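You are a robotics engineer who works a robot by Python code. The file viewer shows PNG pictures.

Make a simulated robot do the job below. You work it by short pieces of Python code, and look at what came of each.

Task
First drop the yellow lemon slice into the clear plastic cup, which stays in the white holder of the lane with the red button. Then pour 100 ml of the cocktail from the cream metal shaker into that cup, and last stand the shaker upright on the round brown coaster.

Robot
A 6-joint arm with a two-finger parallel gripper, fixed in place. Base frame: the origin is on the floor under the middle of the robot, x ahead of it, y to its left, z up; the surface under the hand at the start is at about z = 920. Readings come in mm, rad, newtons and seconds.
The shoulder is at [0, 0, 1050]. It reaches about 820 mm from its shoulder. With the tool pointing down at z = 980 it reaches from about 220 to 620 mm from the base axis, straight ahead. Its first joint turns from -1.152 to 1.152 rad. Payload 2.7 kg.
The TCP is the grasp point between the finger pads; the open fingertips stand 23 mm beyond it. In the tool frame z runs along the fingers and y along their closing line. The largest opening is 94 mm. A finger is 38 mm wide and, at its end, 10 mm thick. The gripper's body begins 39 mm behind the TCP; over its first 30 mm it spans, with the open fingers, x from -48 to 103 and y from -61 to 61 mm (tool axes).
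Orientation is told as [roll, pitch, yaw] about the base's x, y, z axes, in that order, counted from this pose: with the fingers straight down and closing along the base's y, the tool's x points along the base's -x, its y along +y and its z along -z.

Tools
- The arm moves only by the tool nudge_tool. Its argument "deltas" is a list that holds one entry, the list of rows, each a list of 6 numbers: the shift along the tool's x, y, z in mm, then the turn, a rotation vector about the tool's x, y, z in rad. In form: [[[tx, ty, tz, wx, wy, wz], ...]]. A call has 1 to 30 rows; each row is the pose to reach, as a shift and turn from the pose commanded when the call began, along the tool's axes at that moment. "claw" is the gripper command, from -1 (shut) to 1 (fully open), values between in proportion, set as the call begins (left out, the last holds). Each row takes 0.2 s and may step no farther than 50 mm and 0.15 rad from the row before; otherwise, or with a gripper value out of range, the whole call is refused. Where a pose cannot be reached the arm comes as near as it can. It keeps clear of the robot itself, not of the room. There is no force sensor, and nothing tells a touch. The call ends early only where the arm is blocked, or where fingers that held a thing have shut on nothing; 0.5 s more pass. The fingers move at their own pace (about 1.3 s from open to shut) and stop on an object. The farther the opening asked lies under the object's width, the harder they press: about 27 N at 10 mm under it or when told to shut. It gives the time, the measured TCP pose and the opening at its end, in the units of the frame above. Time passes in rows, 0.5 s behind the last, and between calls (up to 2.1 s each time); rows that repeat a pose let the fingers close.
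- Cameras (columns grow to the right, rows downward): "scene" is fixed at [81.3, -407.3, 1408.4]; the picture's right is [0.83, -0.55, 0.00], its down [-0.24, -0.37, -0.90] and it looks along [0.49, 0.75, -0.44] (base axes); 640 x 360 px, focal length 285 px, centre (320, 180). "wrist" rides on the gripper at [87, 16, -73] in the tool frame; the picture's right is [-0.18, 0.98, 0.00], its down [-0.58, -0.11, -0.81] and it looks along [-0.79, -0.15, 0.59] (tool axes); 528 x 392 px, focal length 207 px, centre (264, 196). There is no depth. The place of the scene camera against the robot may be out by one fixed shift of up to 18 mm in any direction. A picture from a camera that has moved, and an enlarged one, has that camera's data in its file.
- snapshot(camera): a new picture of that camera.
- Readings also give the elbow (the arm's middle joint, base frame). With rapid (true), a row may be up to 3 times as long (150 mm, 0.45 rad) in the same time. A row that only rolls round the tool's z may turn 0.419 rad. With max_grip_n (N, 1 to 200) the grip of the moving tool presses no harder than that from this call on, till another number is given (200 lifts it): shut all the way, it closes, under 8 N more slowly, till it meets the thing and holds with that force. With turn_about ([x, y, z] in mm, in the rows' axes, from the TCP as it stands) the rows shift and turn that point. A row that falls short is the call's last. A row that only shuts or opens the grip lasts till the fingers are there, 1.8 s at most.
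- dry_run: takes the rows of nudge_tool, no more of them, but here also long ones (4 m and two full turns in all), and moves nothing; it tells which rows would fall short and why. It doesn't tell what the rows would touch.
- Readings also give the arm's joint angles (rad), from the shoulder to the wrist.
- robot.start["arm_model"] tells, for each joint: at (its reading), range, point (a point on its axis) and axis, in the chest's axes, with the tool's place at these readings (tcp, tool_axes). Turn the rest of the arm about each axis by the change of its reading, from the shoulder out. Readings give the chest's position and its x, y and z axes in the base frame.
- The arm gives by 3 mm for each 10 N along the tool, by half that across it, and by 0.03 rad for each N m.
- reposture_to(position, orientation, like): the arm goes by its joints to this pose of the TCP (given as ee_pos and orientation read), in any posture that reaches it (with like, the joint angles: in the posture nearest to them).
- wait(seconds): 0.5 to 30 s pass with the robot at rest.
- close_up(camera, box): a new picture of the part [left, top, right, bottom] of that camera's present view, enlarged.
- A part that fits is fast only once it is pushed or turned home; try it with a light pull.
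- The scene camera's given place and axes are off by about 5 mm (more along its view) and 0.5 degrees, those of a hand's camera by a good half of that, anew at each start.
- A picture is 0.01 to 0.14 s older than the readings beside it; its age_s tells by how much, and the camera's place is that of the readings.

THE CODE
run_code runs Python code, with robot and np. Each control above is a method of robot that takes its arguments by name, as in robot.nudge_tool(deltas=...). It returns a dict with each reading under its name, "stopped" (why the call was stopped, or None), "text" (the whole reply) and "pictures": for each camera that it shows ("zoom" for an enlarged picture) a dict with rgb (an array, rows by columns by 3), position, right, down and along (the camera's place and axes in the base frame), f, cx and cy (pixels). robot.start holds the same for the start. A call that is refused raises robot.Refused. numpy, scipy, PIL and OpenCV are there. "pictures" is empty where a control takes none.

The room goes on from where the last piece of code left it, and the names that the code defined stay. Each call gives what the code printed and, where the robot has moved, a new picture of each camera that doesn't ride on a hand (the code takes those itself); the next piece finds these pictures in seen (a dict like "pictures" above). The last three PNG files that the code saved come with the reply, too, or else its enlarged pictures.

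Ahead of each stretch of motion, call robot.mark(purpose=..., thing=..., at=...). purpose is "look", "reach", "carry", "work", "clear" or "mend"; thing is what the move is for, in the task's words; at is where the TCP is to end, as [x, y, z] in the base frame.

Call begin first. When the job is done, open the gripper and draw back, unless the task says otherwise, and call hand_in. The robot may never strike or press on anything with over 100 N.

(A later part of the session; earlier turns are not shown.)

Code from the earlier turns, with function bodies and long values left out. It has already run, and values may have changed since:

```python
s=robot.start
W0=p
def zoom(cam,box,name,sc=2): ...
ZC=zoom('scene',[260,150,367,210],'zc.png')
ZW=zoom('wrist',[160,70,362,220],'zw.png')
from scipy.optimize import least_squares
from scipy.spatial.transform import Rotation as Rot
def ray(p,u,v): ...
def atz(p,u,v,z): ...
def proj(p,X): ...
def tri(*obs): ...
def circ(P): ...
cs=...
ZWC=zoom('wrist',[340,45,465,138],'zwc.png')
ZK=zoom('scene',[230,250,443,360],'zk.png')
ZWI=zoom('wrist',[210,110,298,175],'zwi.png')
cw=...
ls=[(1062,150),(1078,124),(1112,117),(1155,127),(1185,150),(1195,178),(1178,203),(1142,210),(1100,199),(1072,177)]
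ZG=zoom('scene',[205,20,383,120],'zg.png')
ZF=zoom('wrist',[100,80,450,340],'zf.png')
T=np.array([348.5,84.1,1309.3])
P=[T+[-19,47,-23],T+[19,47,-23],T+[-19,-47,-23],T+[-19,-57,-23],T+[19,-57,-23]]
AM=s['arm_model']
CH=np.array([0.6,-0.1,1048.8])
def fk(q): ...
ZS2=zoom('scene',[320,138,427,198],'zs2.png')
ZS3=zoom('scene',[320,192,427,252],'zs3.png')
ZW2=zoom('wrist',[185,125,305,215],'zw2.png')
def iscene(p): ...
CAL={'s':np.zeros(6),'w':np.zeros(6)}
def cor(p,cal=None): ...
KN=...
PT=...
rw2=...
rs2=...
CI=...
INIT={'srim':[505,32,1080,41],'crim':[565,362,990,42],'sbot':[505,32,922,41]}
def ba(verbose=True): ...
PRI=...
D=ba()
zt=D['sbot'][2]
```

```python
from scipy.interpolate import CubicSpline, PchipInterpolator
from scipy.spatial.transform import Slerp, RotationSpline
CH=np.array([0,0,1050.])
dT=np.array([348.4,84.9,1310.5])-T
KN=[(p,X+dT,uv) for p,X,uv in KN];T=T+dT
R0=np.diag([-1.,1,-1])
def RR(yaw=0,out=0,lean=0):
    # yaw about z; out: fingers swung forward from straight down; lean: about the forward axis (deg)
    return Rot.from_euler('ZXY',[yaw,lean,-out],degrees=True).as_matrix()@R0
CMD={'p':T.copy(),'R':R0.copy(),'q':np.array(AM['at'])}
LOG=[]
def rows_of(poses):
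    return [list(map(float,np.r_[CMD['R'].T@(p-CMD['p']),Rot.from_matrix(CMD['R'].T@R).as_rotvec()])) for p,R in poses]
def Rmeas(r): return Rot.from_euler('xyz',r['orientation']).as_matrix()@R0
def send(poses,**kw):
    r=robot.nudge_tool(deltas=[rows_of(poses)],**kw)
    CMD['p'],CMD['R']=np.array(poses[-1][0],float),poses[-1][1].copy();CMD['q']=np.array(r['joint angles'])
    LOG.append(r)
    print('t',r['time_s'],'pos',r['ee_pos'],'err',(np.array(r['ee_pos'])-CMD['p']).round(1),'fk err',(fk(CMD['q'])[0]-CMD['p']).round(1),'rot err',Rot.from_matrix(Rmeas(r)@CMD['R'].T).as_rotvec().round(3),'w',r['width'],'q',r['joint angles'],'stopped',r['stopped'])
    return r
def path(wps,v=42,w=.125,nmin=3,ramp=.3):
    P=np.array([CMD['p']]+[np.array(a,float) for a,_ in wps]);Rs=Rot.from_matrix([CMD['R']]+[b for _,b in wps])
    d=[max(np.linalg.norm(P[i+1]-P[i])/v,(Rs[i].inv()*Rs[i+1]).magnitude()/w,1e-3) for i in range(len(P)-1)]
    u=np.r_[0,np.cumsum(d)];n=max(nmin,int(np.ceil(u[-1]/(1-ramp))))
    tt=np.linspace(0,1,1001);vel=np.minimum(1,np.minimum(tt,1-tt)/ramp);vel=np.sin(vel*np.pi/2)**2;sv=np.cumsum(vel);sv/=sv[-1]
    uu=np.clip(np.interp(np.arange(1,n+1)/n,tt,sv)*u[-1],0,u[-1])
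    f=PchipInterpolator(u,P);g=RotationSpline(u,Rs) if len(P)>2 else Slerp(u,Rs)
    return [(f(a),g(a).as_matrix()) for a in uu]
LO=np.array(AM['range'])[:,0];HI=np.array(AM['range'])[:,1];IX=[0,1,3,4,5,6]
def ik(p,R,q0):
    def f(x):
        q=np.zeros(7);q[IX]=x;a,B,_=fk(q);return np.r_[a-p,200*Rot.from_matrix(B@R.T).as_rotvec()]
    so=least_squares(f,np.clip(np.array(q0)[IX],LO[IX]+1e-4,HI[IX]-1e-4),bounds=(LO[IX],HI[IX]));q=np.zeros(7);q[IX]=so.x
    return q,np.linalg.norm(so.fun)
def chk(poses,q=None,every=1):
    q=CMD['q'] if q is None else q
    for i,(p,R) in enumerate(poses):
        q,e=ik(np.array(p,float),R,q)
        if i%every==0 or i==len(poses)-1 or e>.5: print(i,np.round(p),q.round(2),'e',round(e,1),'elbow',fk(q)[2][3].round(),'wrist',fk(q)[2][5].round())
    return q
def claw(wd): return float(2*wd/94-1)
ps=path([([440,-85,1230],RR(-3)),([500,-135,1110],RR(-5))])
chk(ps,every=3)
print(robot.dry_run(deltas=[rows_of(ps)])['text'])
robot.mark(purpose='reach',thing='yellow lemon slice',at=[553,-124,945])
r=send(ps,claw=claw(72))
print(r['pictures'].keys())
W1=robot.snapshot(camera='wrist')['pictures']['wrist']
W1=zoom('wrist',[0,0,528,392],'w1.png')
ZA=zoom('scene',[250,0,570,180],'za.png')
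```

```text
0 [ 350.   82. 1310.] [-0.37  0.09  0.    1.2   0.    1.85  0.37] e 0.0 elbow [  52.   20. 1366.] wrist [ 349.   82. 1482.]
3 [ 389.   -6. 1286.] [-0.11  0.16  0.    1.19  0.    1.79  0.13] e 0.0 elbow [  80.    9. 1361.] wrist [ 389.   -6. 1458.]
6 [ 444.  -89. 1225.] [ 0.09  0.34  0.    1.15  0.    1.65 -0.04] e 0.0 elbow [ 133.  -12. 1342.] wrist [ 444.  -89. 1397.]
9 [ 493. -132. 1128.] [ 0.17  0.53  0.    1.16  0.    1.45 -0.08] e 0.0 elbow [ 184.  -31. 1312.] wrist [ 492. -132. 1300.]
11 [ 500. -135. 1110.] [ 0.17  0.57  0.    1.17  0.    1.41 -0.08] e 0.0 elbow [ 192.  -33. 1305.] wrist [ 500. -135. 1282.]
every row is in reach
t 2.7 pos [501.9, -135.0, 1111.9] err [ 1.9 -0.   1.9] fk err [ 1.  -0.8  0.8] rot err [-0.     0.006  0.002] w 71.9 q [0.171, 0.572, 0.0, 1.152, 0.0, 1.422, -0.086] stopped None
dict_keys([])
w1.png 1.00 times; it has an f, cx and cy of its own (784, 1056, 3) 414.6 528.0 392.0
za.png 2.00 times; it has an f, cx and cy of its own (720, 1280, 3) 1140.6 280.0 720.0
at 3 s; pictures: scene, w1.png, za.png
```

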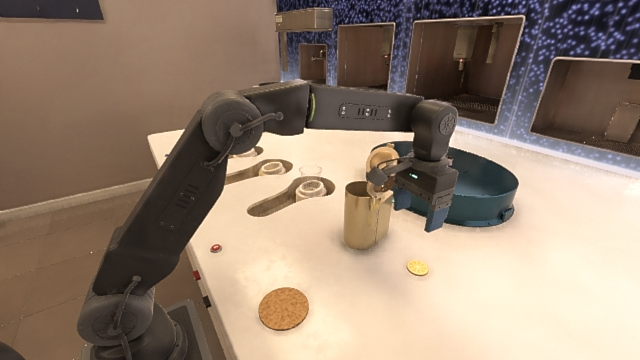

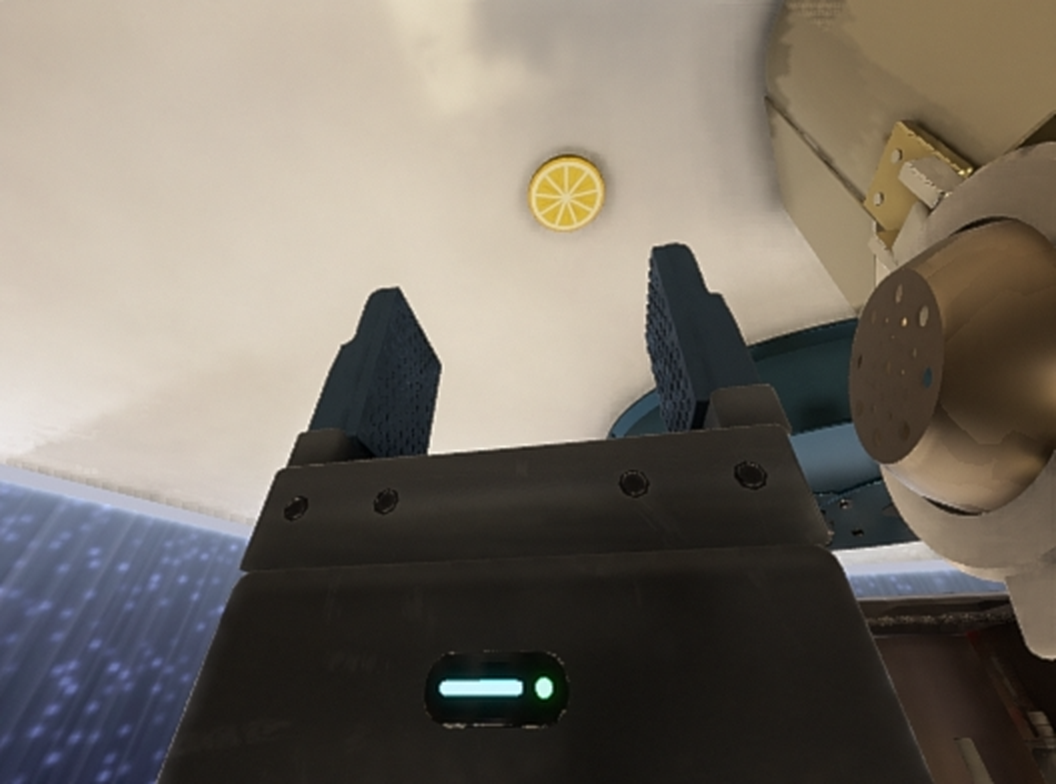

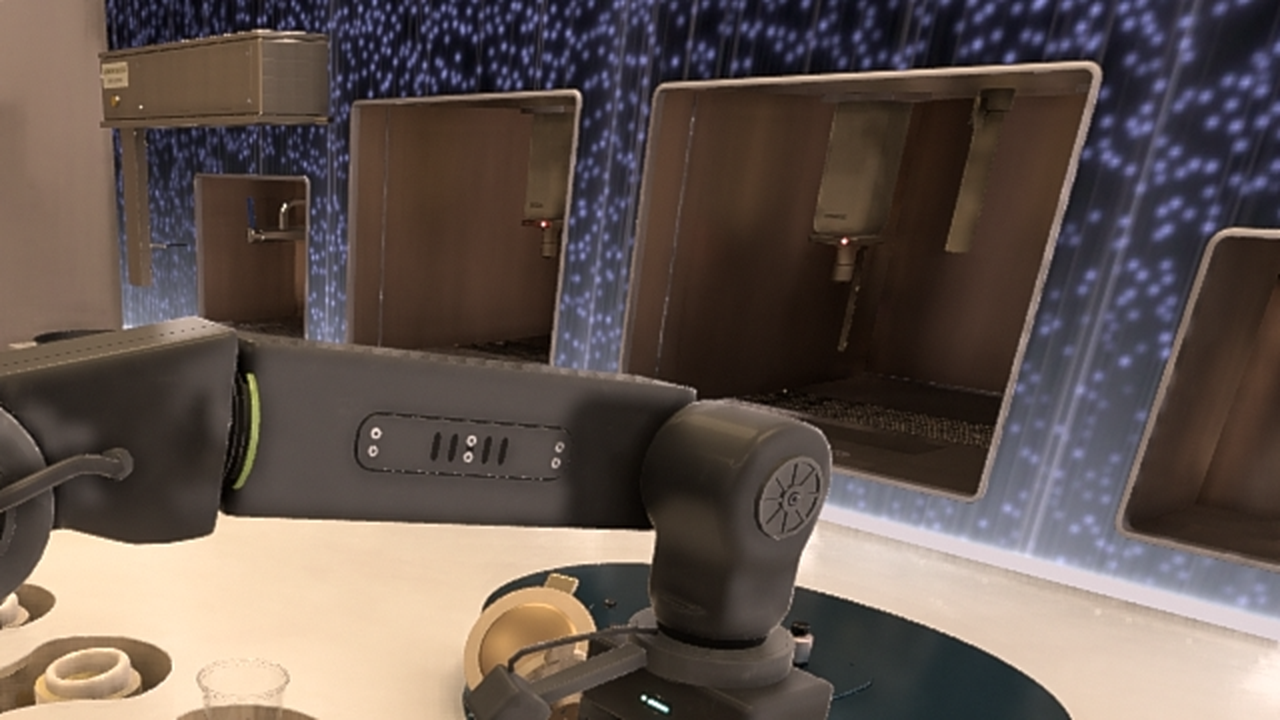

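```python
W1a=zoom('wrist',[352,20,528,150],'w1a.png')
W1b=zoom('wrist',[230,110,528,335],'w1b.png')
W1c=zoom('wrist',[240,64,328,129],'w1c.png')
print(W1a['position'],CMD['p']+CMD['R']@[87,16,-73])
```

```text
w1a.png 3.00 times; it has an f, cx and cy of its own (784, 1056, 3) 1244.0 -528.0 1058.0
w1b.png 1.74 times; it has an f, cx and cy of its own (784, 1056, 3) 722.4 136.2 299.6
w1c.png 6.00 times; it has an f, cx and cy of its own (784, 1056, 3) 2488.0 288.0 1586.0
[ 415.9 -113.1 1185. ] [ 414.726 -111.478 1183.   ]
at 3 s; pictures: w1a.png, w1b.png, w1c.png
```

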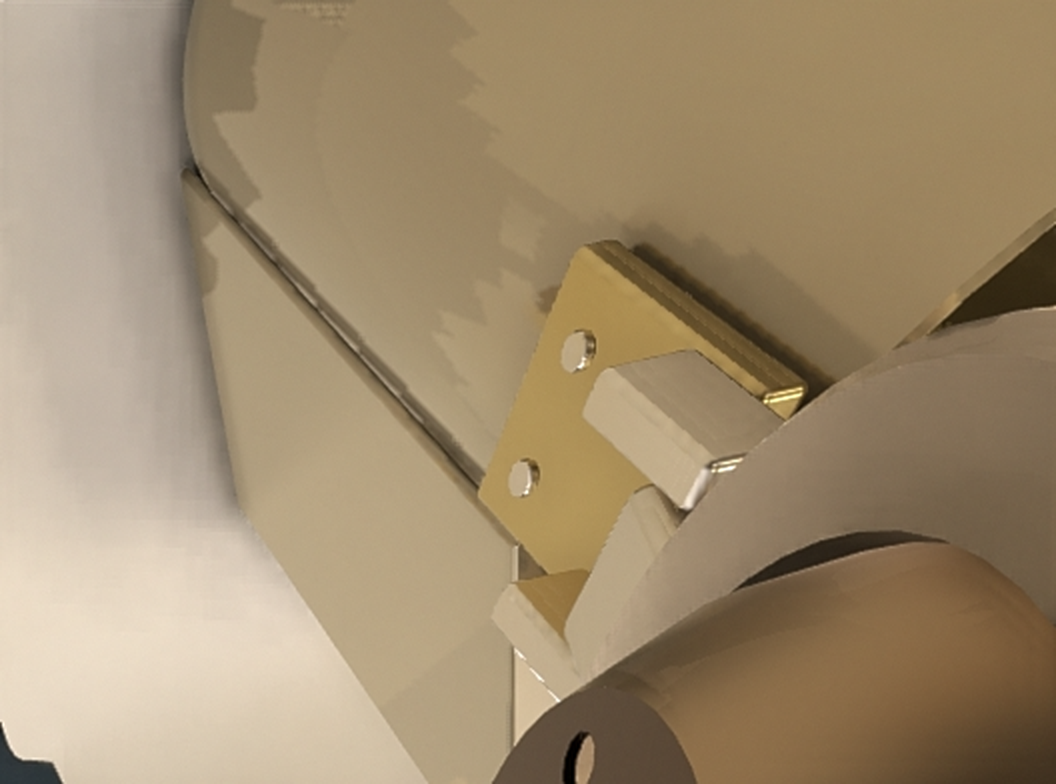

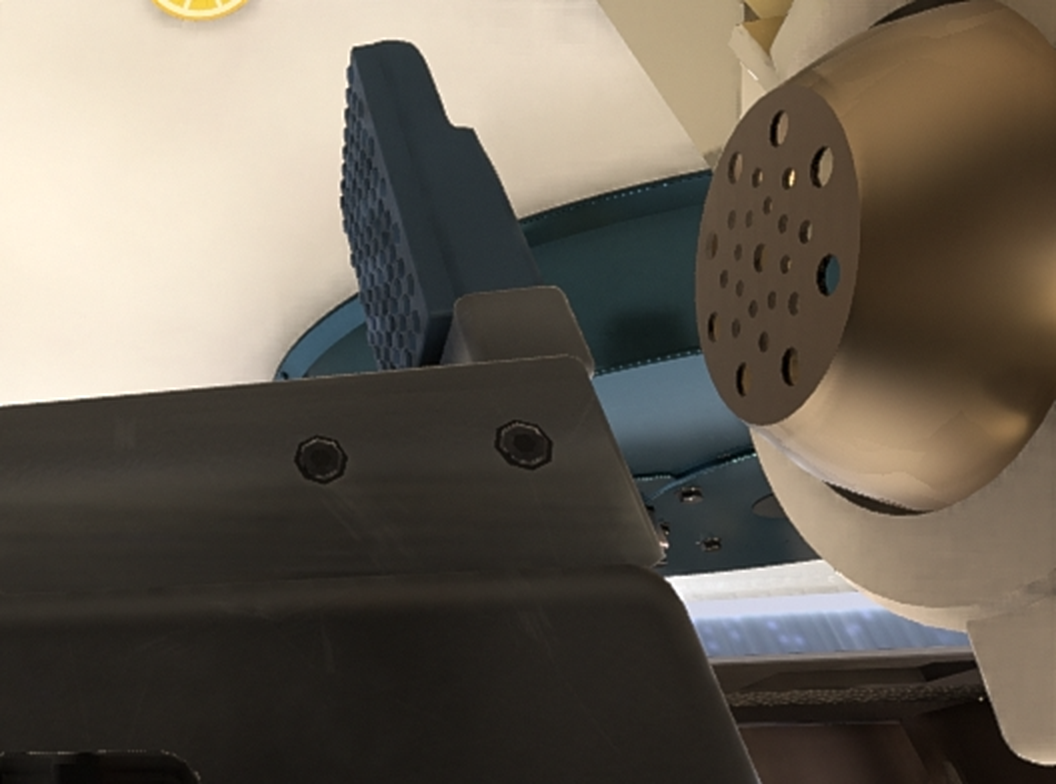

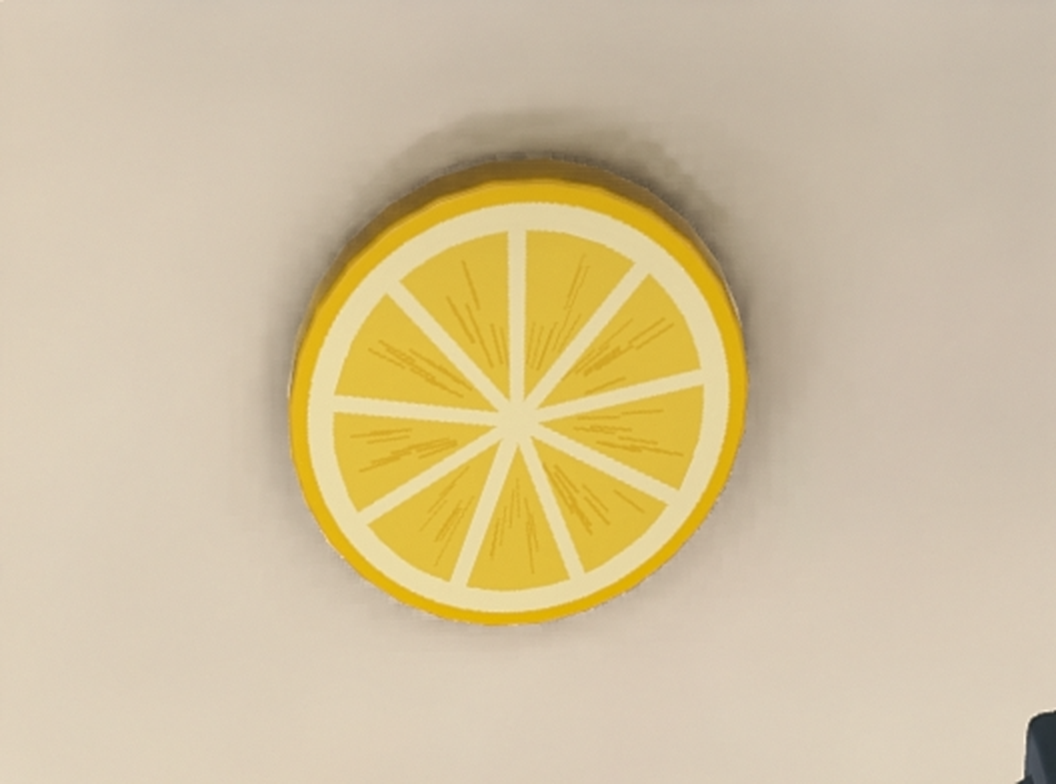

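```python
ZG1=zoom('scene',[330,140,500,236],'zg1.png')
ZG2=zoom('scene',[295,70,475,171],'zg2.png')
```

```text
zg1.png 3.75 times; it has an f, cx and cy of its own (720, 1280, 3) 2138.8 -72.4 300.0
zg2.png 3.56 times; it has an f, cx and cy of its own (720, 1280, 3) 2027.8 177.8 783.2
at 3 s; pictures: zg1.png, zg2.png
```

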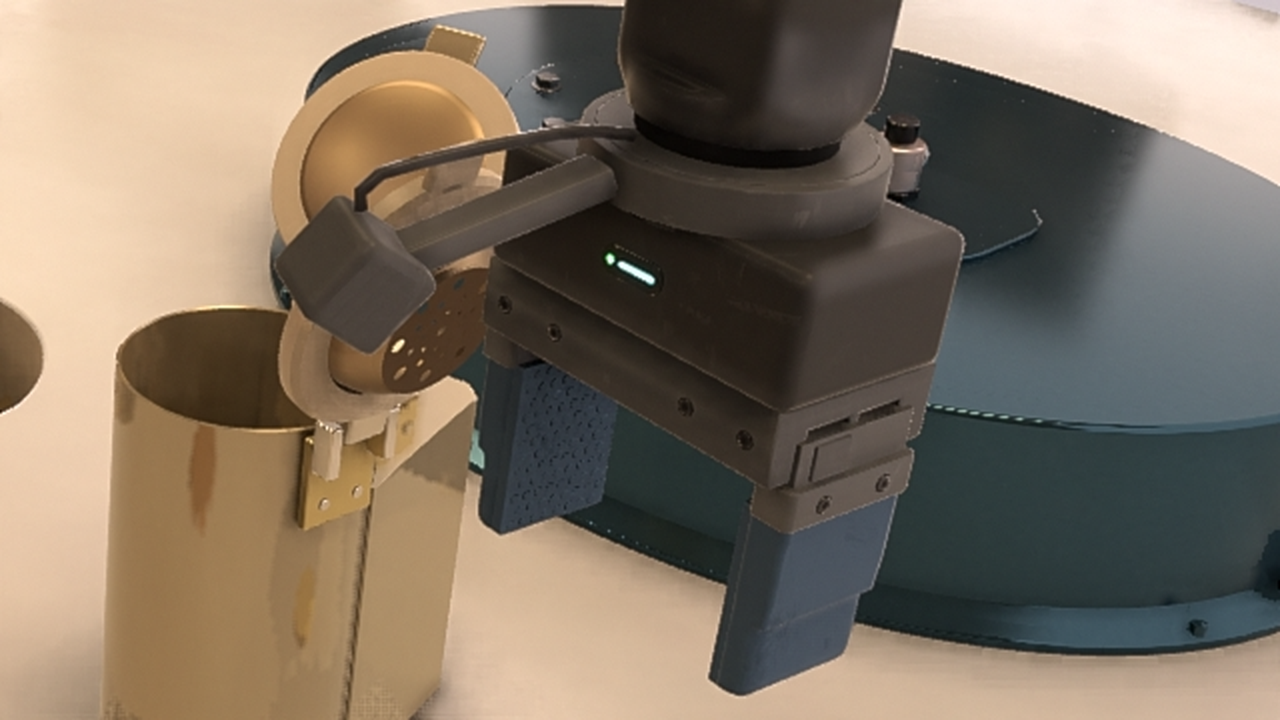

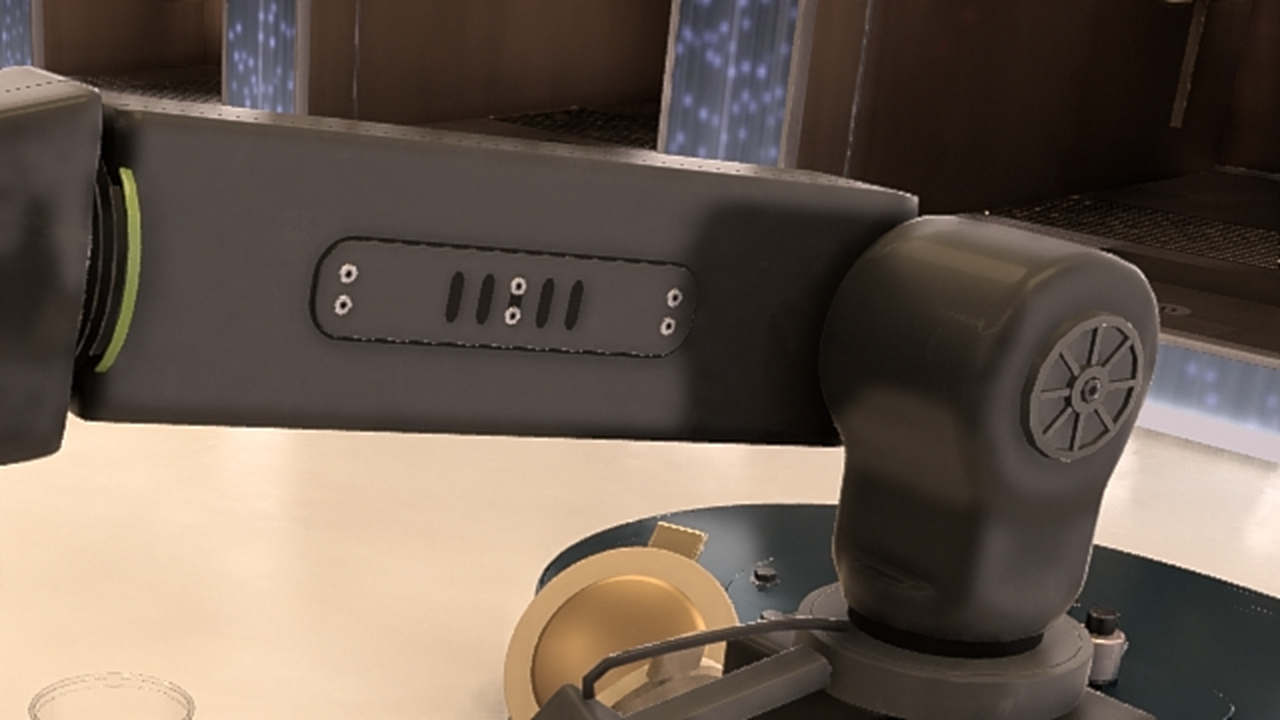

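```python
PT['lemon'].append((W1c,517,421))
PT['plate_bn'].append((W1a,586,246))
PT['plate_bf']=[(W1a,478,497),(ZS3,707,185)]
PT['riv1']=[(W1a,576,351),(ZS3,632,184)];PT['riv2']=[(W1a,522,478),(ZS3,686,162)]
PT['blk1']=[(W1a,183,172),(ZS3,658,640)];PT['blk2']=[(W1a,238,505),(ZS3,816,472)]
PT['str']=[(W1b,760,258),(ZS2,821,552),(ZW2,200,381)]
p1=np.array([501.3,-135.8,1111.3]);R1=CMD['R']
KN+=[(ZG1,p1+R1@[19,36,23],(499,535)),(ZG1,p1+R1@[-19,36,23],(604,502)),(ZG1,p1+R1@[19,-36,23],(709,682))]
CI['lem']=[(W1c,[(289,420),(310,322),(370,237),(440,196),(525,179),(620,198),(695,255),(738,330),(746,410),(720,495),(660,572),(580,615),(500,626),(410,608),(335,552),(300,490)]),(ZK,ls)];INIT['lem']=[553,-124,926,25]
D=ba()
print('tab',tri((cor(W1b),1015,755),(cor(ZS2),893,250)))
print('lemon side',[ (z,round(np.linalg.norm(atz(cor(W1c),525,158,z)[:2]-D['lem'][:2]),1)) for z in D['lem'][2].round(1)-np.arange(3,8)])
def onplane(p,u,v,P0,n):
    o,d=ray(cor(p),u,v);return o+d*((P0-o)@n)/(d@n)
q=CMD['q'];pts=fk(q)[2];lat=np.array([np.sin(q[0]),np.cos(q[0]),0]);fw=pts[5]+48.7*lat-pts[4];fw/=np.linalg.norm(fw);up=np.cross(fw,lat)
print('wrist',pts[5],proj(cor(ZG2),[pts[5],pts[5]+48.7*lat,pts[5]-30*lat,pts[4]]))
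for nm,uv in dict(hub=(1093,389),pl=(516,301),pl2=(671,312),pl3=(346,289)).items():
    X=onplane(ZG2,*uv,pts[5],up)-pts[5];print(nm,(X@fw).round(),(X@lat).round())
for nm,uv in dict(top_near=(500,143),top_far=(500,128),bot=(500,435),end=(917,197),botend=(835,445)).items():
  for L in (25,30,48.7,70,80):
    X=onplane(ZG2,*uv,pts[5]+L*lat,lat)-pts[5];print(nm,L,(X@fw).round(),(X@up).round(1),end=' | ')
  print()
for uv in [(120,200),(207,270),(165,115),(258,185)]:
    print(uv,[ (R0@(onplane(ZG,*uv,T+[0,y,0],np.array([0,1,0]))-T)).round() for y in (2,16,30)])
for uv in [(600,392),(785,300),(778,145),(595,145),(797,395),(630,448)]:
    print(uv,[ (R0@(onplane(ZG,*uv,T+[0,y,0],np.array([0,1,0]))-T)).round() for y in (-50,-61)])
```

```text
{'s': array([ 5.216,  3.946, -7.951, -0.013,  0.01 , -0.   ]), 'w': array([-0.253, -0.093, -4.224, -0.002, -0.003, -0.001])} known [ 0.  -0.2  0.1 -0.7 -0.6  0.4  0.2  0.  -1.6  0.6 -1.4  1.3  0.4 -0.3  0.5 -0.7  0.2  0.7 -0.5 -0.2 -2.1 -1.1] extra [-0.1  0.1  0.6]
lemon [ 556.5 -127.2  923.3] +- [1.3 0.7 1.8] rms 0.52
tabL [ 620.6   66.9 1159.7] +- [1.6 1.  1.2] rms 0.3
tabR [ 624.5   48.8 1160. ] +- [1.6 1.  1.2] rms 0.09
plate_bn [ 494.8  -16.3 1042.9] +- [0.8 0.8 1. ] rms 0.28
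plate_tn [ 494.7  -16.1 1073.9] +- [1.1 0.8 1.2] rms 0.06
plate_bf [ 523.   -17.1 1042.6] +- [2.8 2.4 3.2] rms 0.01
riv1 [ 501.3  -18.3 1050.8] +- [2.2 2.2 2.9] rms 0.37
riv2 [ 514.6  -19.3 1051.9] +- [2.7 2.5 3.2] rms 0.29
blk1 [531.9 -10.1 918.2] +- [1.7 1.5 3. ] rms 0.01
blk2 [605.   12.9 918.7] +- [3.4 2.4 4.3] rms 0.21
str [ 508.3  -50.8 1123.9] +- [1.  0.6 0.8] rms 0.57
srim [ 509.2   29.2 1076.    43.3] +- [1.  0.8 0.8 0.3] rms 0.27
crim [570.3 365.6 983.4  42.8] +- [2.5 2.6 2.6 0.4] rms 0.74
sbot [509.3  29.2 920.8  42.7] +- [1.  0.8 1.7 0.6] rms 0.19
lem [ 556.2 -127.6  923.6   25. ] +- [1.2 0.6 1.8 0.3] rms 0.24
tab (array([ 515.8,  -51.4, 1181.2]), [np.float64(0.7), np.float64(0.7)])
lemon side [(np.float64(920.6), np.float64(25.7)), (np.float64(919.6), np.float64(25.3)), (np.float64(918.6), np.float64(24.8)), (np.float64(917.6), np.float64(24.4)), (np.float64(916.6), np.float64(24.0))]
wrist [ 501.638 -135.95  1282.819] [[ 993.583  361.674]
 [ 852.33   314.769]
 [1092.948  394.67 ]
 [  58.994  254.963]]
hub 7.0 -24.0
pl -113.0 34.0
pl2 -69.0 34.0
pl3 -157.0 33.0
top_near 25 -131.0 33.9 | top_near 30 -128.0 33.5 | top_near 48.7 -115.0 31.7 | top_near 70 -101.0 29.8 | top_near 80 -94.0 28.9 | 
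top_far 25 -132.0 36.9 | top_far 30 -129.0 36.5 | top_far 48.7 -116.0 34.9 | top_far 70 -102.0 33.1 | top_far 80 -95.0 32.3 | 
bot 25 -116.0 -28.4 | bot 30 -112.0 -29.7 | bot 48.7 -99.0 -34.5 | bot 70 -84.0 -40.0 | bot 80 -77.0 -42.6 | 
end 25 -13.0 32.3 | end 30 -8.0 31.9 | end 48.7 11.0 30.1 | end 70 32.0 28.0 | end 80 41.0 27.1 | 
botend 25 -17.0 -27.7 | botend 30 -12.0 -29.0 | botend 48.7 6.0 -33.8 | botend 70 27.0 -39.2 | botend 80 37.0 -41.8 | 
(120, 200) [array([117.,   2., -80.]), array([113.,  16., -79.]), array([109.,  30., -79.])]
(207, 270) [array([100.,   2., -65.]), array([ 95.,  16., -64.]), array([ 90.,  30., -63.])]
(165, 115) [array([105.,   2., -97.]), array([100.,  16., -97.]), array([ 96.,  30., -97.])]
(258, 185) [array([ 85.,   2., -83.]), array([ 80.,  16., -82.]), array([ 75.,  30., -82.])]
(600, 392) [array([ 27., -50., -39.]), array([ 33., -61., -41.])]
(785, 300) [array([-25., -50., -57.]), array([-18., -61., -58.])]
(778, 145) [array([-23., -50., -91.]), array([-16., -61., -91.])]
(595, 145) [array([ 25., -50., -91.]), array([ 31., -61., -91.])]
(797, 395) [array([-28., -50., -35.]), array([-21., -61., -37.])]
(630, 448) [array([ 19., -50., -26.]), array([ 25., -61., -28.])]
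at 3 s; pictures: none, as the robot has not moved
```

```python
def ring(c,n,r,k=24):
    n=np.array(n,float);n/=np.linalg.norm(n);a=np.cross(n,[0.3,0.1,1]);a/=np.linalg.norm(a);b=np.cross(n,a);t=np.linspace(0,2*np.pi,k,endpoint=False)
    return np.array(c)+r*(np.outer(np.cos(t),a)+np.outer(np.sin(t),b))
nl=np.array([-.03,-.96,-.28])
SH=np.vstack([ring(D['str'],nl,21),ring(D['str']-17*nl,nl,44),[[516,-52,1182],[498,-51,1182]]]+[ring([509.2,29.2,z],[0,0,1],43) for z in range(920,1080,15)]+[[[605,13,z],[570,2,z]] for z in range(920,1050,15)])
def boxd(P,o,B,lo,hi):
    L=(P-o)@B;return np.linalg.norm(np.maximum(0,np.maximum(np.array(lo)-L,L-np.array(hi))),axis=1).min()
def fa_frame(q):
    p,R,pts=fk(q);q2=np.array(q,float);q2[4]+=np.pi;w2=fk(q2)[2][5];c=(pts[5]+w2)/2
    lat=(c-pts[5]);lat/=np.linalg.norm(lat);fw=c-pts[4];fw/=np.linalg.norm(fw);return pts[5],np.c_[fw,lat,np.cross(fw,lat)]
def clear(poses,P):
    q=CMD['q']
    for i,(p,R) in enumerate(poses):
        q,e=ik(p,R,q);o,B=fa_frame(q)
        print(i,p.round(),q.round(2),'e',round(e,1),'forearm',round(boxd(P,o,B,[-320,30,-36],[33,72,36])),'body',round(boxd(P,p,R,[-35,-61,-205],[35,61,23])),'cam',round(boxd(P,p,R,[0,-2,-105],[115,34,-62])))
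fwd=np.array([np.cos(np.radians(82)),np.sin(np.radians(82)),0]);RL=RR(82,15)
GL=np.array([556,-127.2,919.6])-8*fwd-RL@[19,0,23];print(GL)
ps=path([([532,-152,1055],RR(45,9)),(GL+[0,-4,24],RL)])
clear(ps+[(GL,RL)],SH)
```

```text
[ 556.612 -122.843  946.734]
0 [ 500. -135. 1110.] [ 0.17  0.57  0.    1.17  0.    1.41 -0.09] e 0.0 forearm 64 body 18 cam 50
1 [ 501. -136. 1109.] [ 0.17  0.57  0.    1.16  0.    1.41 -0.11] e 0.0 forearm 64 body 19 cam 51
2 [ 503. -139. 1108.] [ 0.18  0.57  0.    1.16  0.01  1.4  -0.17] e 0.0 forearm 63 body 21 cam 54
3 [ 506. -142. 1104.] [ 0.19  0.58  0.    1.16  0.02  1.38 -0.27] e 0.0 forearm 62 body 24 cam 58
4 [ 510. -146. 1099.] [ 0.2   0.59  0.    1.16  0.03  1.35 -0.39] e 0.0 forearm 60 body 26 cam 60
5 [ 514. -149. 1092.] [ 0.21  0.6   0.    1.16  0.05  1.32 -0.53] e 0.0 forearm 57 body 26 cam 63
6 [ 519. -150. 1084.] [ 0.21  0.62  0.    1.16  0.07  1.3  -0.66] e 0.0 forearm 53 body 27 cam 66
7 [ 523. -151. 1074.] [ 0.22  0.63  0.    1.16  0.09  1.27 -0.79] e 0.0 forearm 50 body 29 cam 71
8 [ 528. -152. 1065.] [ 0.23  0.65  0.    1.15  0.11  1.25 -0.93] e 0.0 forearm 47 body 32 cam 76
9 [ 532. -152. 1054.] [ 0.23  0.68  0.    1.13  0.14  1.25 -1.07] e 0.0 forearm 45 body 37 cam 81
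10 [ 537. -151. 1043.] [ 0.24  0.71  0.    1.12  0.17  1.25 -1.2 ] e 0.0 forearm 43 body 43 cam 87
11 [ 541. -147. 1028.] [ 0.24  0.75  0.    1.1   0.2   1.25 -1.33] e 0.0 forearm 39 body 49 cam 92
12 [ 546. -143. 1012.] [ 0.24  0.79  0.    1.07  0.23  1.25 -1.46] e 0.0 forearm 36 body 55 cam 97
13 [ 550. -137.  996.] [ 0.23  0.83  0.    1.05  0.25  1.26 -1.57] e 0.0 forearm 35 body 60 cam 103
14 [ 554. -132.  983.] [ 0.23  0.86  0.    1.03  0.26  1.26 -1.66] e 0.0 forearm 28 body 65 cam 106
15 [ 556. -128.  975.] [ 0.22  0.89  0.    1.02  0.27  1.27 -1.71] e 0.0 forearm 24 body 66 cam 108
16 [ 556. -127.  971.] [ 0.22  0.89  0.    1.01  0.27  1.27 -1.73] e 0.0 forearm 23 body 66 cam 108
17 [ 557. -127.  971.] [ 0.22  0.9   0.    1.01  0.27  1.27 -1.74] e 0.0 forearm 23 body 66 cam 109
18 [ 557. -123.  947.] [ 0.21  0.92  0.    1.04  0.28  1.21 -1.75] e 0.0 forearm 20 body 62 cam 115
at 3 s; pictures: none, as the robot has not moved
```

```python
ps=path([([532,-152,1055],RR(45,9)),(GL+[0,-4,24],RL)],w=.135,ramp=.22)
r=send(ps)
W2=zoom('wrist',[0,0,528,392],'w2.png')
W2a=zoom('wrist',[150,70,370,233],'w2a.png')
ZG3=zoom('scene',[365,225,472,285],'zg3.png')
```

```text
t 6.1 pos [556.0, -126.3, 972.9] err [-0.6  0.5  2.2] fk err [-0.1  0.9  2. ] rot err [-0.    -0.003  0.003] w 71.9 q [0.218, 0.892, 0.0, 1.011, 0.272, 1.271, -1.738] stopped None
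w2.png 1.00 times; it has an f, cx and cy of its own (784, 1056, 3) 414.6 528.0 392.0
w2a.png 2.40 times; it has an f, cx and cy of its own (784, 1056, 3) 995.2 547.2 605.6
zg3.png 5.98 times; it has an f, cx and cy of its own (720, 1280, 3) 3411.4 -538.4 -537.2
at 6 s; pictures: scene, w2.png, w2a.png, zg3.png
```

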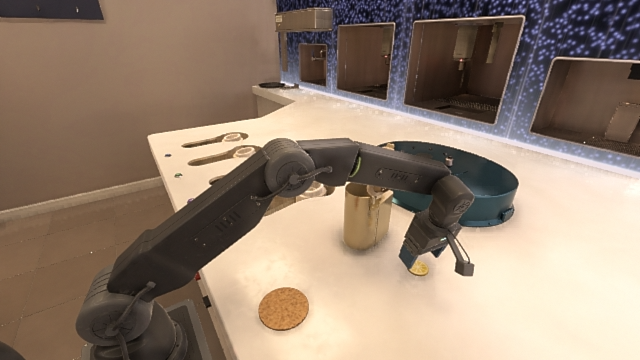

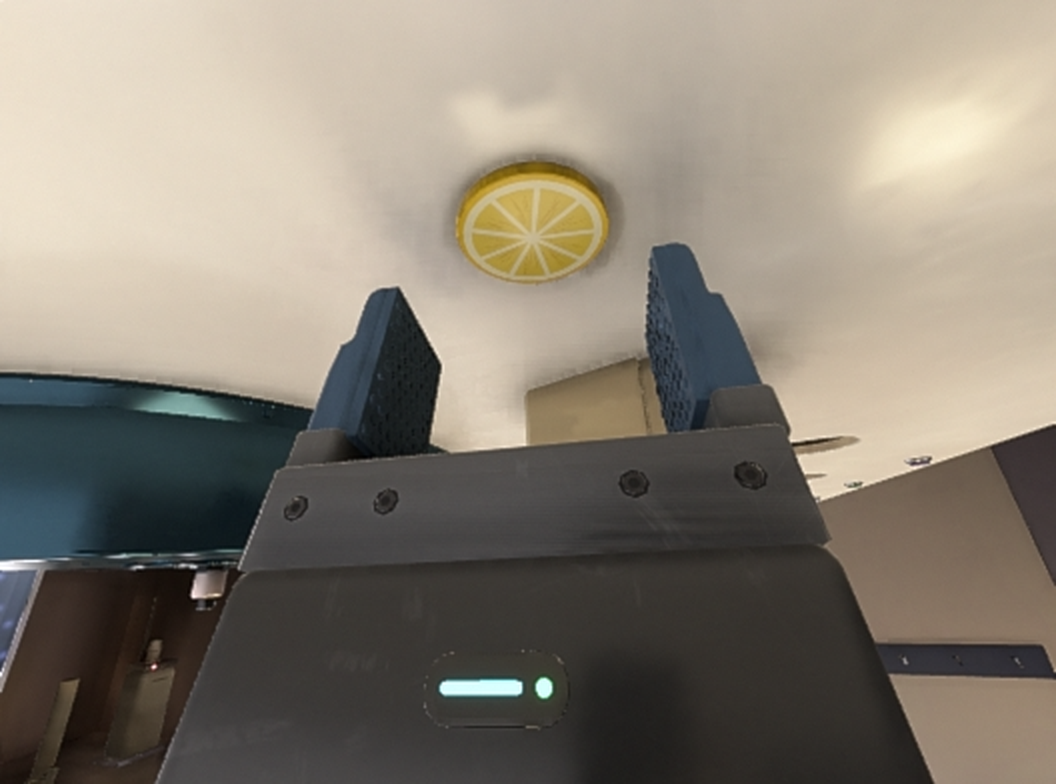

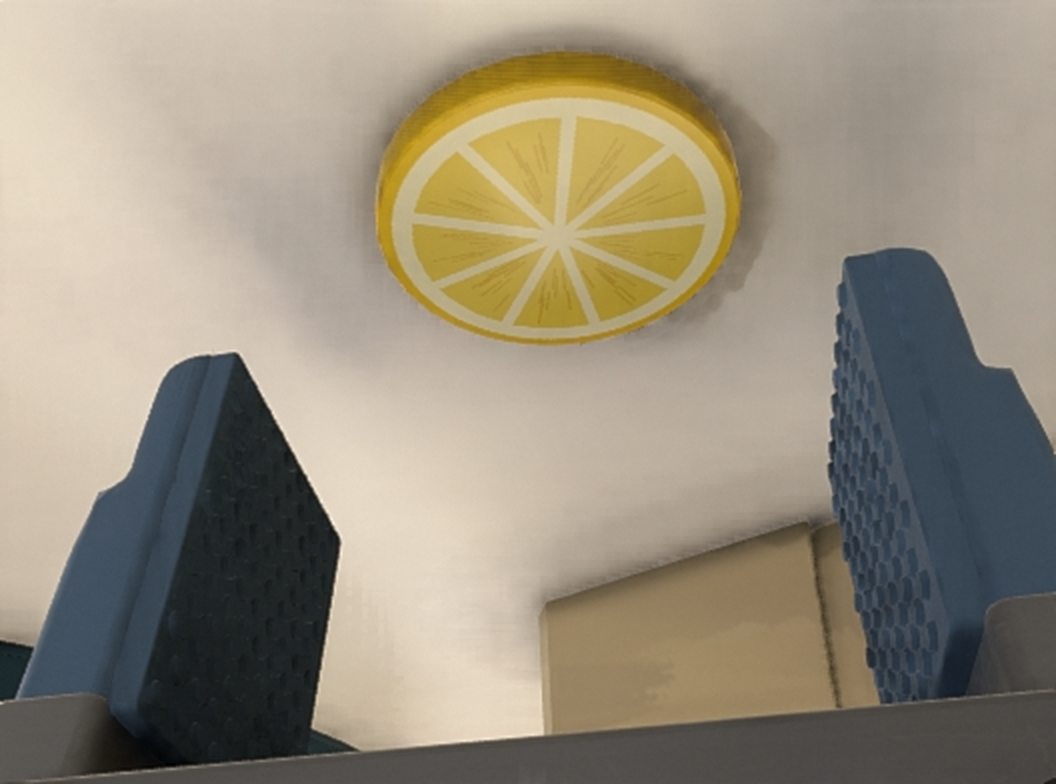

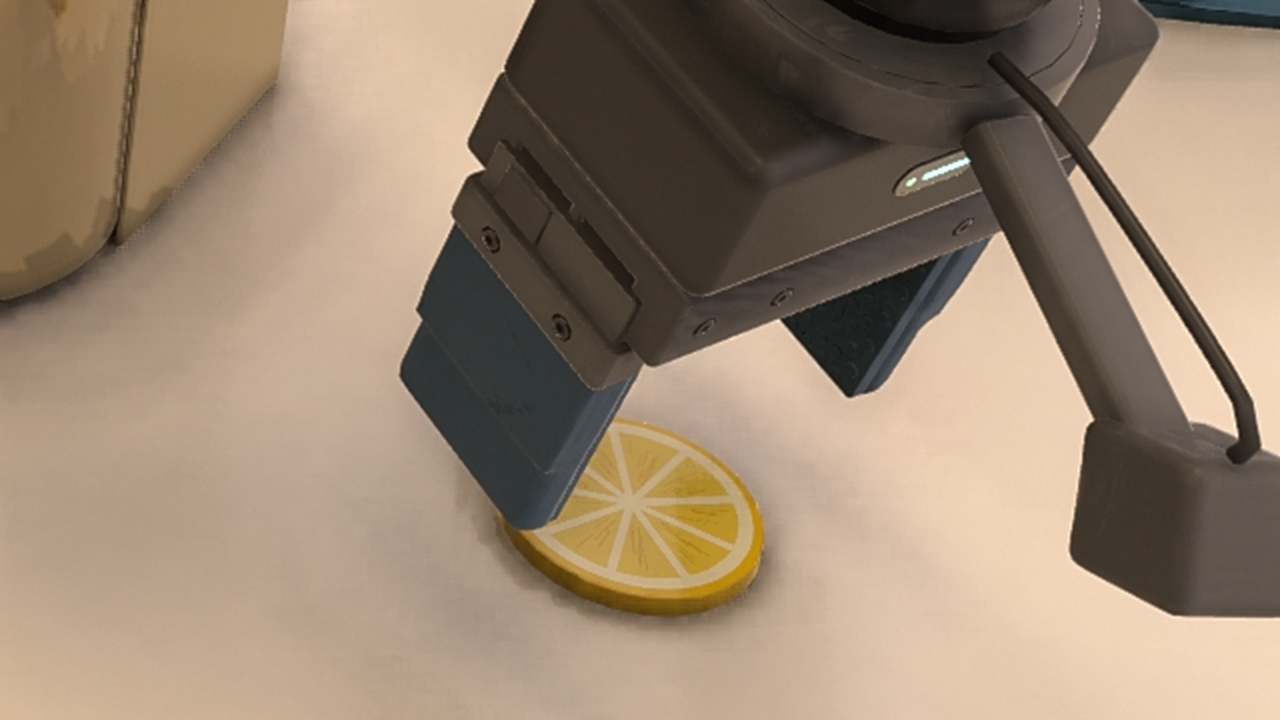

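```python
def tool_from_cam(p):
    B=np.c_[p['right'],p['down'],p['along']];R=B@BC.T;return np.array(p['position'])-R@OC,R
B0=np.c_[W0['right'],W0['down'],W0['along']];BC=R0.T@B0;OC=R0.T@(W0['position']-T)
print(OC,tool_from_cam(W1)[0],tool_from_cam(W2)[0],fk(CMD['q'])[0])
p2,R2=tool_from_cam(W2)
KN+=[(W2a,p2+R2@[19,36,23],(845,257)),(W2a,p2+R2@[19,-36,23],(237,351)),(W2a,p2+R2@[-19,-36,23],(341,540)),(ZG3,p2+R2@[19,-36,23],(848,398)),(ZG3,p2+R2@[19,36,23],(556,521))]
PT['lemon'].append((W2a,557,237));PT['blk1'].append((W2a,806,521));PT['blk2'].append((W2a,546,602))
CI['lem'].append((W2a,[(379,225),(400,165),(460,112),(560,85),(660,103),(720,150),(740,205),(720,265),(660,320),(560,345),(470,333),(405,285)]))
D=ba()
print('lemon side',[ (z,round(np.linalg.norm(atz(cor(W2a),560,52,z)[:2]-D['lem'][:2]),1)) for z in D['lem'][2].round(1)-np.arange(3,8)])
print('corner',p2+R2@[19,0,23])
```

```text
[ 87.7  16.5 -73.1] [ 501.431 -137.097 1111.407] [ 557.989 -126.84   972.354] [ 556.517 -125.923  972.726]
{'s': array([ 7.427,  4.55 , -7.526, -0.012,  0.006, -0.   ]), 'w': array([-0.383, -0.052, -4.93 , -0.001, -0.003, -0.003])} known [ 0.1 -0.2  0.2 -0.7 -0.9  0.3 -0.  -0.1 -1.7  1.1 -1.5  1.6  0.9 -0.1  0.9 -0.6  0.6  0.9  0.1 -0.  -1.8 -0.9 -1.8  0.1  0.5 -0.3  0.8  0.4 -1.1
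  0.9  0.4 -0.5] extra [0.  0.1 0.5]
lemon [ 555. -127.  925.] +- [0.5 0.5 0.7] rms 0.59
tabL [ 619.6   67.1 1159.9] +- [1.5 0.9 1.1] rms 0.33
tabR [ 623.5   49.  1160.2] +- [1.4 0.9 1. ] rms 0.13
plate_bn [ 493.9  -16.4 1043.4] +- [0.6 0.6 0.9] rms 0.31
plate_tn [ 493.9  -16.2 1074.3] +- [0.9 0.7 1. ] rms 0.01
plate_bf [ 521.5  -17.6 1043.6] +- [2.5 2.3 3. ] rms 0.0
riv1 [ 500.   -18.8 1051.8] +- [2.  2.1 2.7] rms 0.36
riv2 [ 513.2  -19.7 1052.9] +- [2.5 2.3 3. ] rms 0.29
blk1 [530.  -10.9 920.2] +- [0.5 0.7 0.7] rms 0.17
blk2 [602.2  11.9 920.8] +- [0.6 0.9 0.8] rms 0.47
str [ 507.6  -50.8 1124.2] +- [0.8 0.5 0.7] rms 0.5
srim [ 508.2   29.2 1076.6   43.2] +- [0.6 0.6 0.6 0.3] rms 0.28
crim [567.6 364.3 985.1  42.6] +- [1.7 2.  1.9 0.4] rms 0.73
sbot [508.2  29.2 921.9  42.7] +- [0.7 0.6 1.3 0.6] rms 0.19
lem [ 554.4 -127.5  925.6   24.6] +- [0.3 0.4 0.6 0.2] rms 0.44
lemon side [(np.float64(922.6), np.float64(26.0)), (np.float64(921.6), np.float64(25.1)), (np.float64(920.6), np.float64(24.3)), (np.float64(919.6), np.float64(23.5)), (np.float64(918.6), np.float64(22.7))]
corner [ 556.345 -139.147  945.226]
at 6 s; pictures: none, as the robot has not moved
```

```python
GL=np.array([554.5,-127.4,919.1])-8*fwd-RL@[19,0,23]
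r=send(path([(GL,RL)],v=12))
r=send([(GL,RL)],claw=claw(36),max_grip_n=10)
W3a=zoom('wrist',[150,70,370,233],'w3a.png')
ZG4=zoom('scene',[365,225,472,285],'zg4.png')
```

```text
t 7.1 pos [554.7, -123.6, 947.4] err [-0.4 -0.6  1.2] fk err [-0.4 -0.7  0.6] rot err [-0.002  0.001  0.001] w 71.9 q [0.215, 0.915, 0.0, 1.052, 0.278, 1.208, -1.752] stopped None
t 10.4 pos [554.5, -123.8, 947.5] err [-0.6 -0.8  1.3] fk err [-0.4 -0.8  1.1] rot err [ 0.    -0.001  0.001] w 45.1 q [0.216, 0.913, 0.0, 1.054, 0.281, 1.206, -1.754] stopped None
w3a.png 2.40 times; it has an f, cx and cy of its own (784, 1056, 3) 995.2 547.2 605.6
zg4.png 5.98 times; it has an f, cx and cy of its own (720, 1280, 3) 3411.4 -538.4 -537.2
at 10 s; pictures: scene, w3a.png, zg4.png
```

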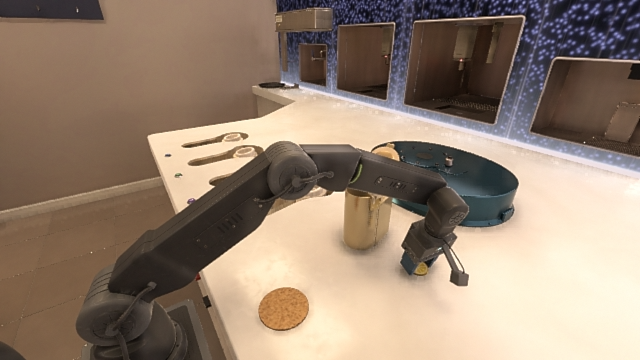

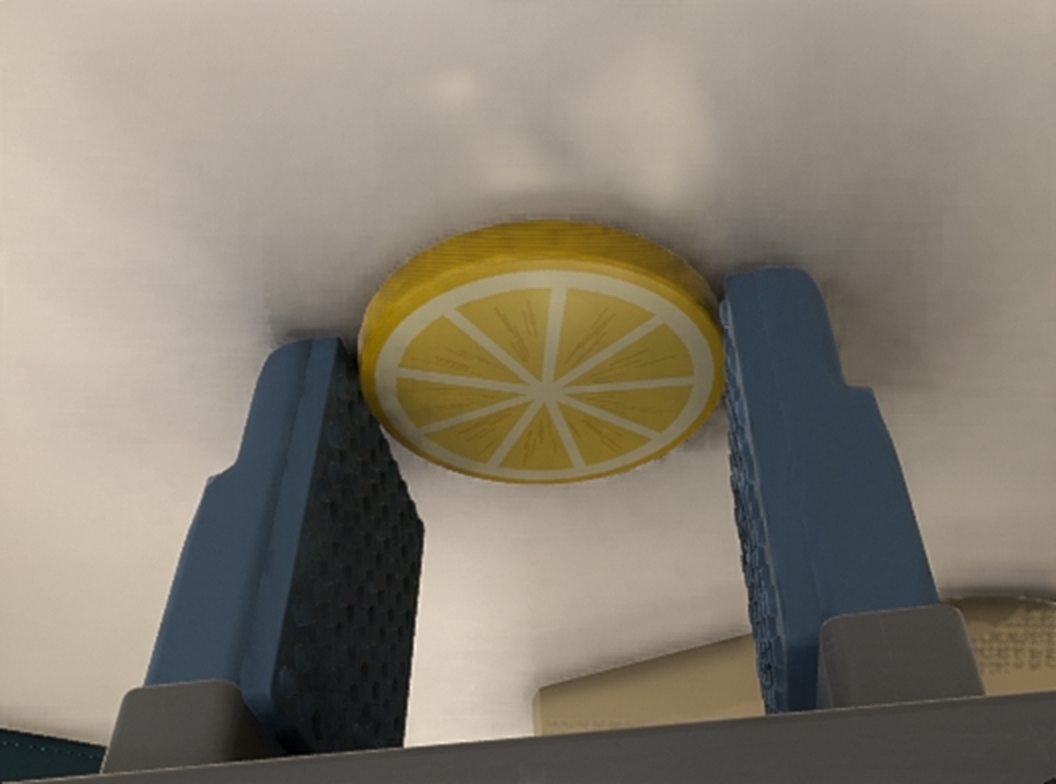

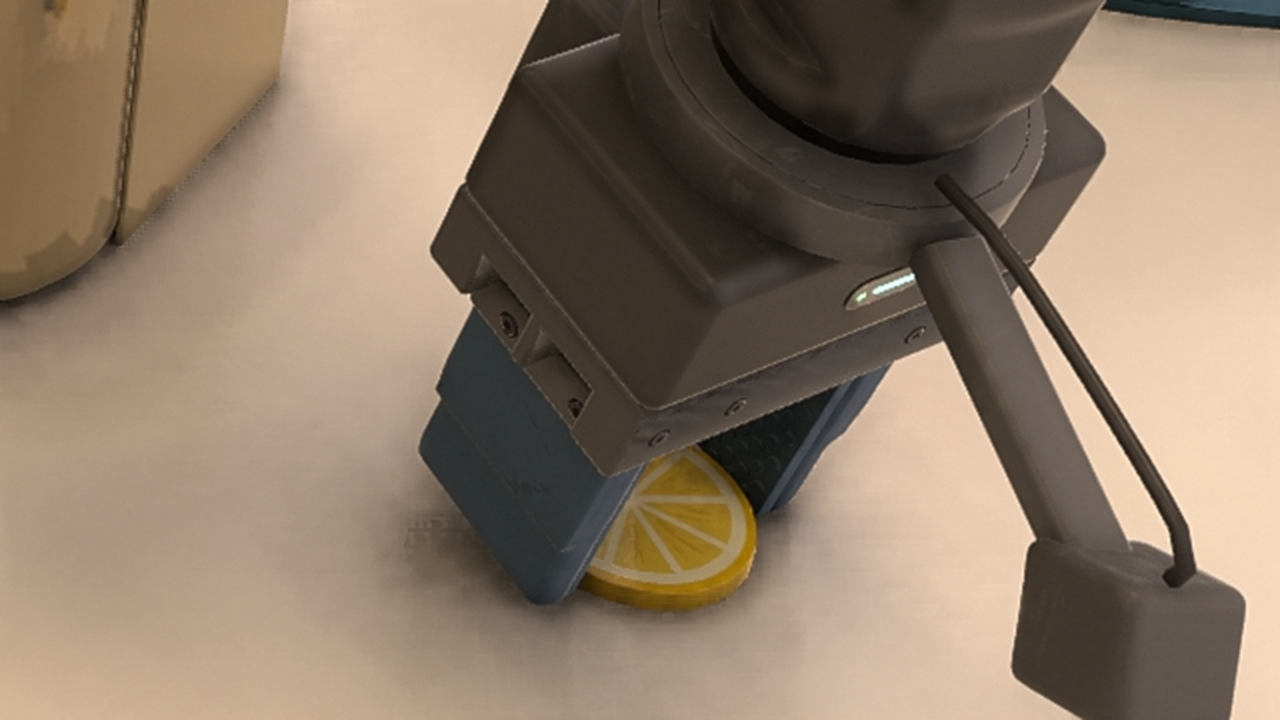

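```python
CUP=D['crim'][:3].copy()
LEMT=RL.T@(np.array([554.7,-127.2,922.8])-fk(CMD['q'])[0]);print(LEMT)
RD=RR(38,26)
pre=CUP+[-22,-18,62]-RD@LEMT
ps=path([([548,-135,1000],RR(80,15)),([450,-130,1075],RR(68,14)),([372,-10,1095],RR(58,14)),([410,180,1100],RR(46,19)),(pre,RD)],v=38,ramp=.2)
clear(ps,SH)
print(robot.dry_run(deltas=[rows_of(ps)])['text'])
print(max(np.linalg.norm(a[0]-b[0]) for a,b in zip(ps,ps[1:])))
```

```text
[ 9.585 -0.456 22.817]
0 [ 555. -123.  948.] [ 0.21  0.92  0.    1.05  0.28  1.21 -1.75] e 0.0 forearm 20 body 63 cam 115
1 [ 555. -126.  956.] [ 0.22  0.9   0.    1.04  0.28  1.23 -1.74] e 0.0 forearm 22 body 65 cam 113
2 [ 553. -131.  975.] [ 0.23  0.88  0.    1.03  0.27  1.27 -1.73] e 0.0 forearm 27 body 69 cam 111
3 [ 548. -135. 1001.] [ 0.24  0.83  0.    1.03  0.27  1.31 -1.71] e 0.0 forearm 37 body 68 cam 107
4 [ 529. -135. 1028.] [ 0.24  0.73  0.    1.12  0.27  1.3  -1.67] e 0.0 forearm 40 body 60 cam 98
5 [ 495. -133. 1053.] [ 0.26  0.59  0.    1.29  0.27  1.27 -1.62] e 0.0 forearm 51 body 58 cam 93
6 [ 460. -131. 1071.] [ 0.27  0.46  0.    1.44  0.26  1.23 -1.56] e 0.0 forearm 59 body 61 cam 99
7 [ 434. -123. 1080.] [ 0.26  0.36  0.    1.56  0.26  1.2  -1.5 ] e 0.0 forearm 66 body 61 cam 104
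8 [ 408.  -97. 1086.] [ 0.22  0.24  0.    1.69  0.25  1.15 -1.41] e 0.0 forearm 81 body 49 cam 98
9 [ 385.  -60. 1091.] [ 0.13  0.14  0.    1.82  0.25  1.11 -1.29] e 0.0 forearm 106 body 34 cam 95
10 [ 373.  -21. 1094.] [ 0.03  0.07  0.    1.89  0.24  1.07 -1.15] e 0.0 forearm 124 body 26 cam 101
11 [ 373.   13. 1096.] [-0.07  0.05  0.    1.91  0.23  1.04 -1.02] e 0.0 forearm 140 body 26 cam 107
12 [ 377.   49. 1097.] [-0.17  0.05  0.    1.91  0.22  1.   -0.87] e 0.0 forearm 160 body 24 cam 121
13 [ 384.   87. 1099.] [-0.27  0.07  0.    1.88  0.2   0.97 -0.72] e 0.0 forearm 184 body 33 cam 132
14 [ 393.  124. 1099.] [-0.36  0.11  0.    1.84  0.18  0.93 -0.58] e 0.0 forearm 202 body 46 cam 138
15 [ 403.  160. 1100.] [-0.44  0.16  0.    1.79  0.15  0.9  -0.46] e 0.0 forearm 213 body 62 cam 146
16 [ 415.  192. 1100.] [-0.5   0.21  0.    1.73  0.12  0.88 -0.35] e 0.0 forearm 225 body 80 cam 155
17 [ 430.  223. 1098.] [-0.55  0.28  0.    1.65  0.1   0.86 -0.26] e 0.0 forearm 235 body 99 cam 162
18 [ 450.  253. 1094.] [-0.59  0.37  0.    1.55  0.07  0.85 -0.19] e 0.0 forearm 246 body 119 cam 166
19 [ 473.  281. 1089.] [-0.61  0.47  0.    1.42  0.05  0.85 -0.13] e 0.0 forearm 256 body 141 cam 172
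20 [ 499.  307. 1083.] [-0.63  0.58  0.    1.27  0.04  0.87 -0.09] e 0.0 forearm 262 body 161 cam 180
21 [ 522.  328. 1077.] [-0.63  0.68  0.    1.12  0.02  0.9  -0.06] e 0.0 forearm 264 body 179 cam 190
22 [ 537.  340. 1074.] [-0.64  0.76  0.    1.01  0.02  0.93 -0.04] e 0.0 forearm 263 body 190 cam 196
23 [ 543.  345. 1072.] [-0.64  0.79  0.    0.96  0.01  0.94 -0.03] e 0.0 forearm 261 body 194 cam 199
24 [ 544.  346. 1072.] [-0.64  0.79  0.    0.95  0.01  0.94 -0.03] e 0.0 forearm 261 body 195 cam 199
every row is in reach
43.89273020379272
at 10 s; pictures: scene
```

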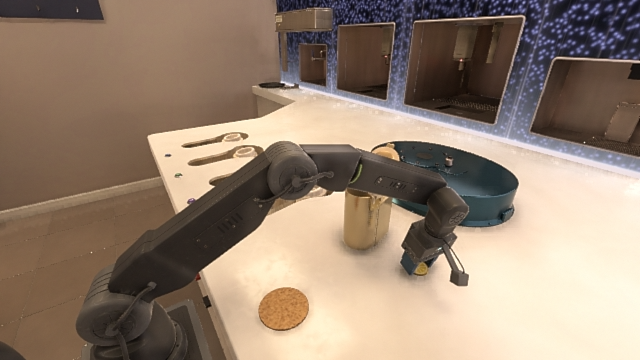

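```python
drop=CUP+[0,0,8]-RD@LEMT
robot.mark(purpose='carry',thing='yellow lemon slice',at=[float(a) for a in drop.round()])
r=send(ps)
W4=zoom('wrist',[0,0,528,392],'w4.png')
W4a=zoom('wrist',[170,10,380,166],'w4a.png')
ZG5=zoom('scene',[245,130,373,202],'zg5.png')
```

```text
t 13.6 pos [383.4, 82.5, 1099.2] err [-160.8 -263.3   27.4] fk err [-161.  -262.2   26.6] rot err [-0.133  0.125  0.244] w 34.9 q [-0.269, 0.07, 0.0, 1.888, 0.188, 0.969, -0.73] stopped stopped in row 14: the held thing left the tool; the commanded pose is now the measured one
w4.png 1.00 times; it has an f, cx and cy of its own (784, 1056, 3) 414.6 528.0 392.0
w4a.png 2.51 times; it has an f, cx and cy of its own (784, 1056, 3) 1042.0 472.8 934.8
zg5.png 5.00 times; it has an f, cx and cy of its own (720, 1280, 3) 2851.6 750.0 500.0
at 14 s; pictures: scene, w4.png, w4a.png, zg5.png
```

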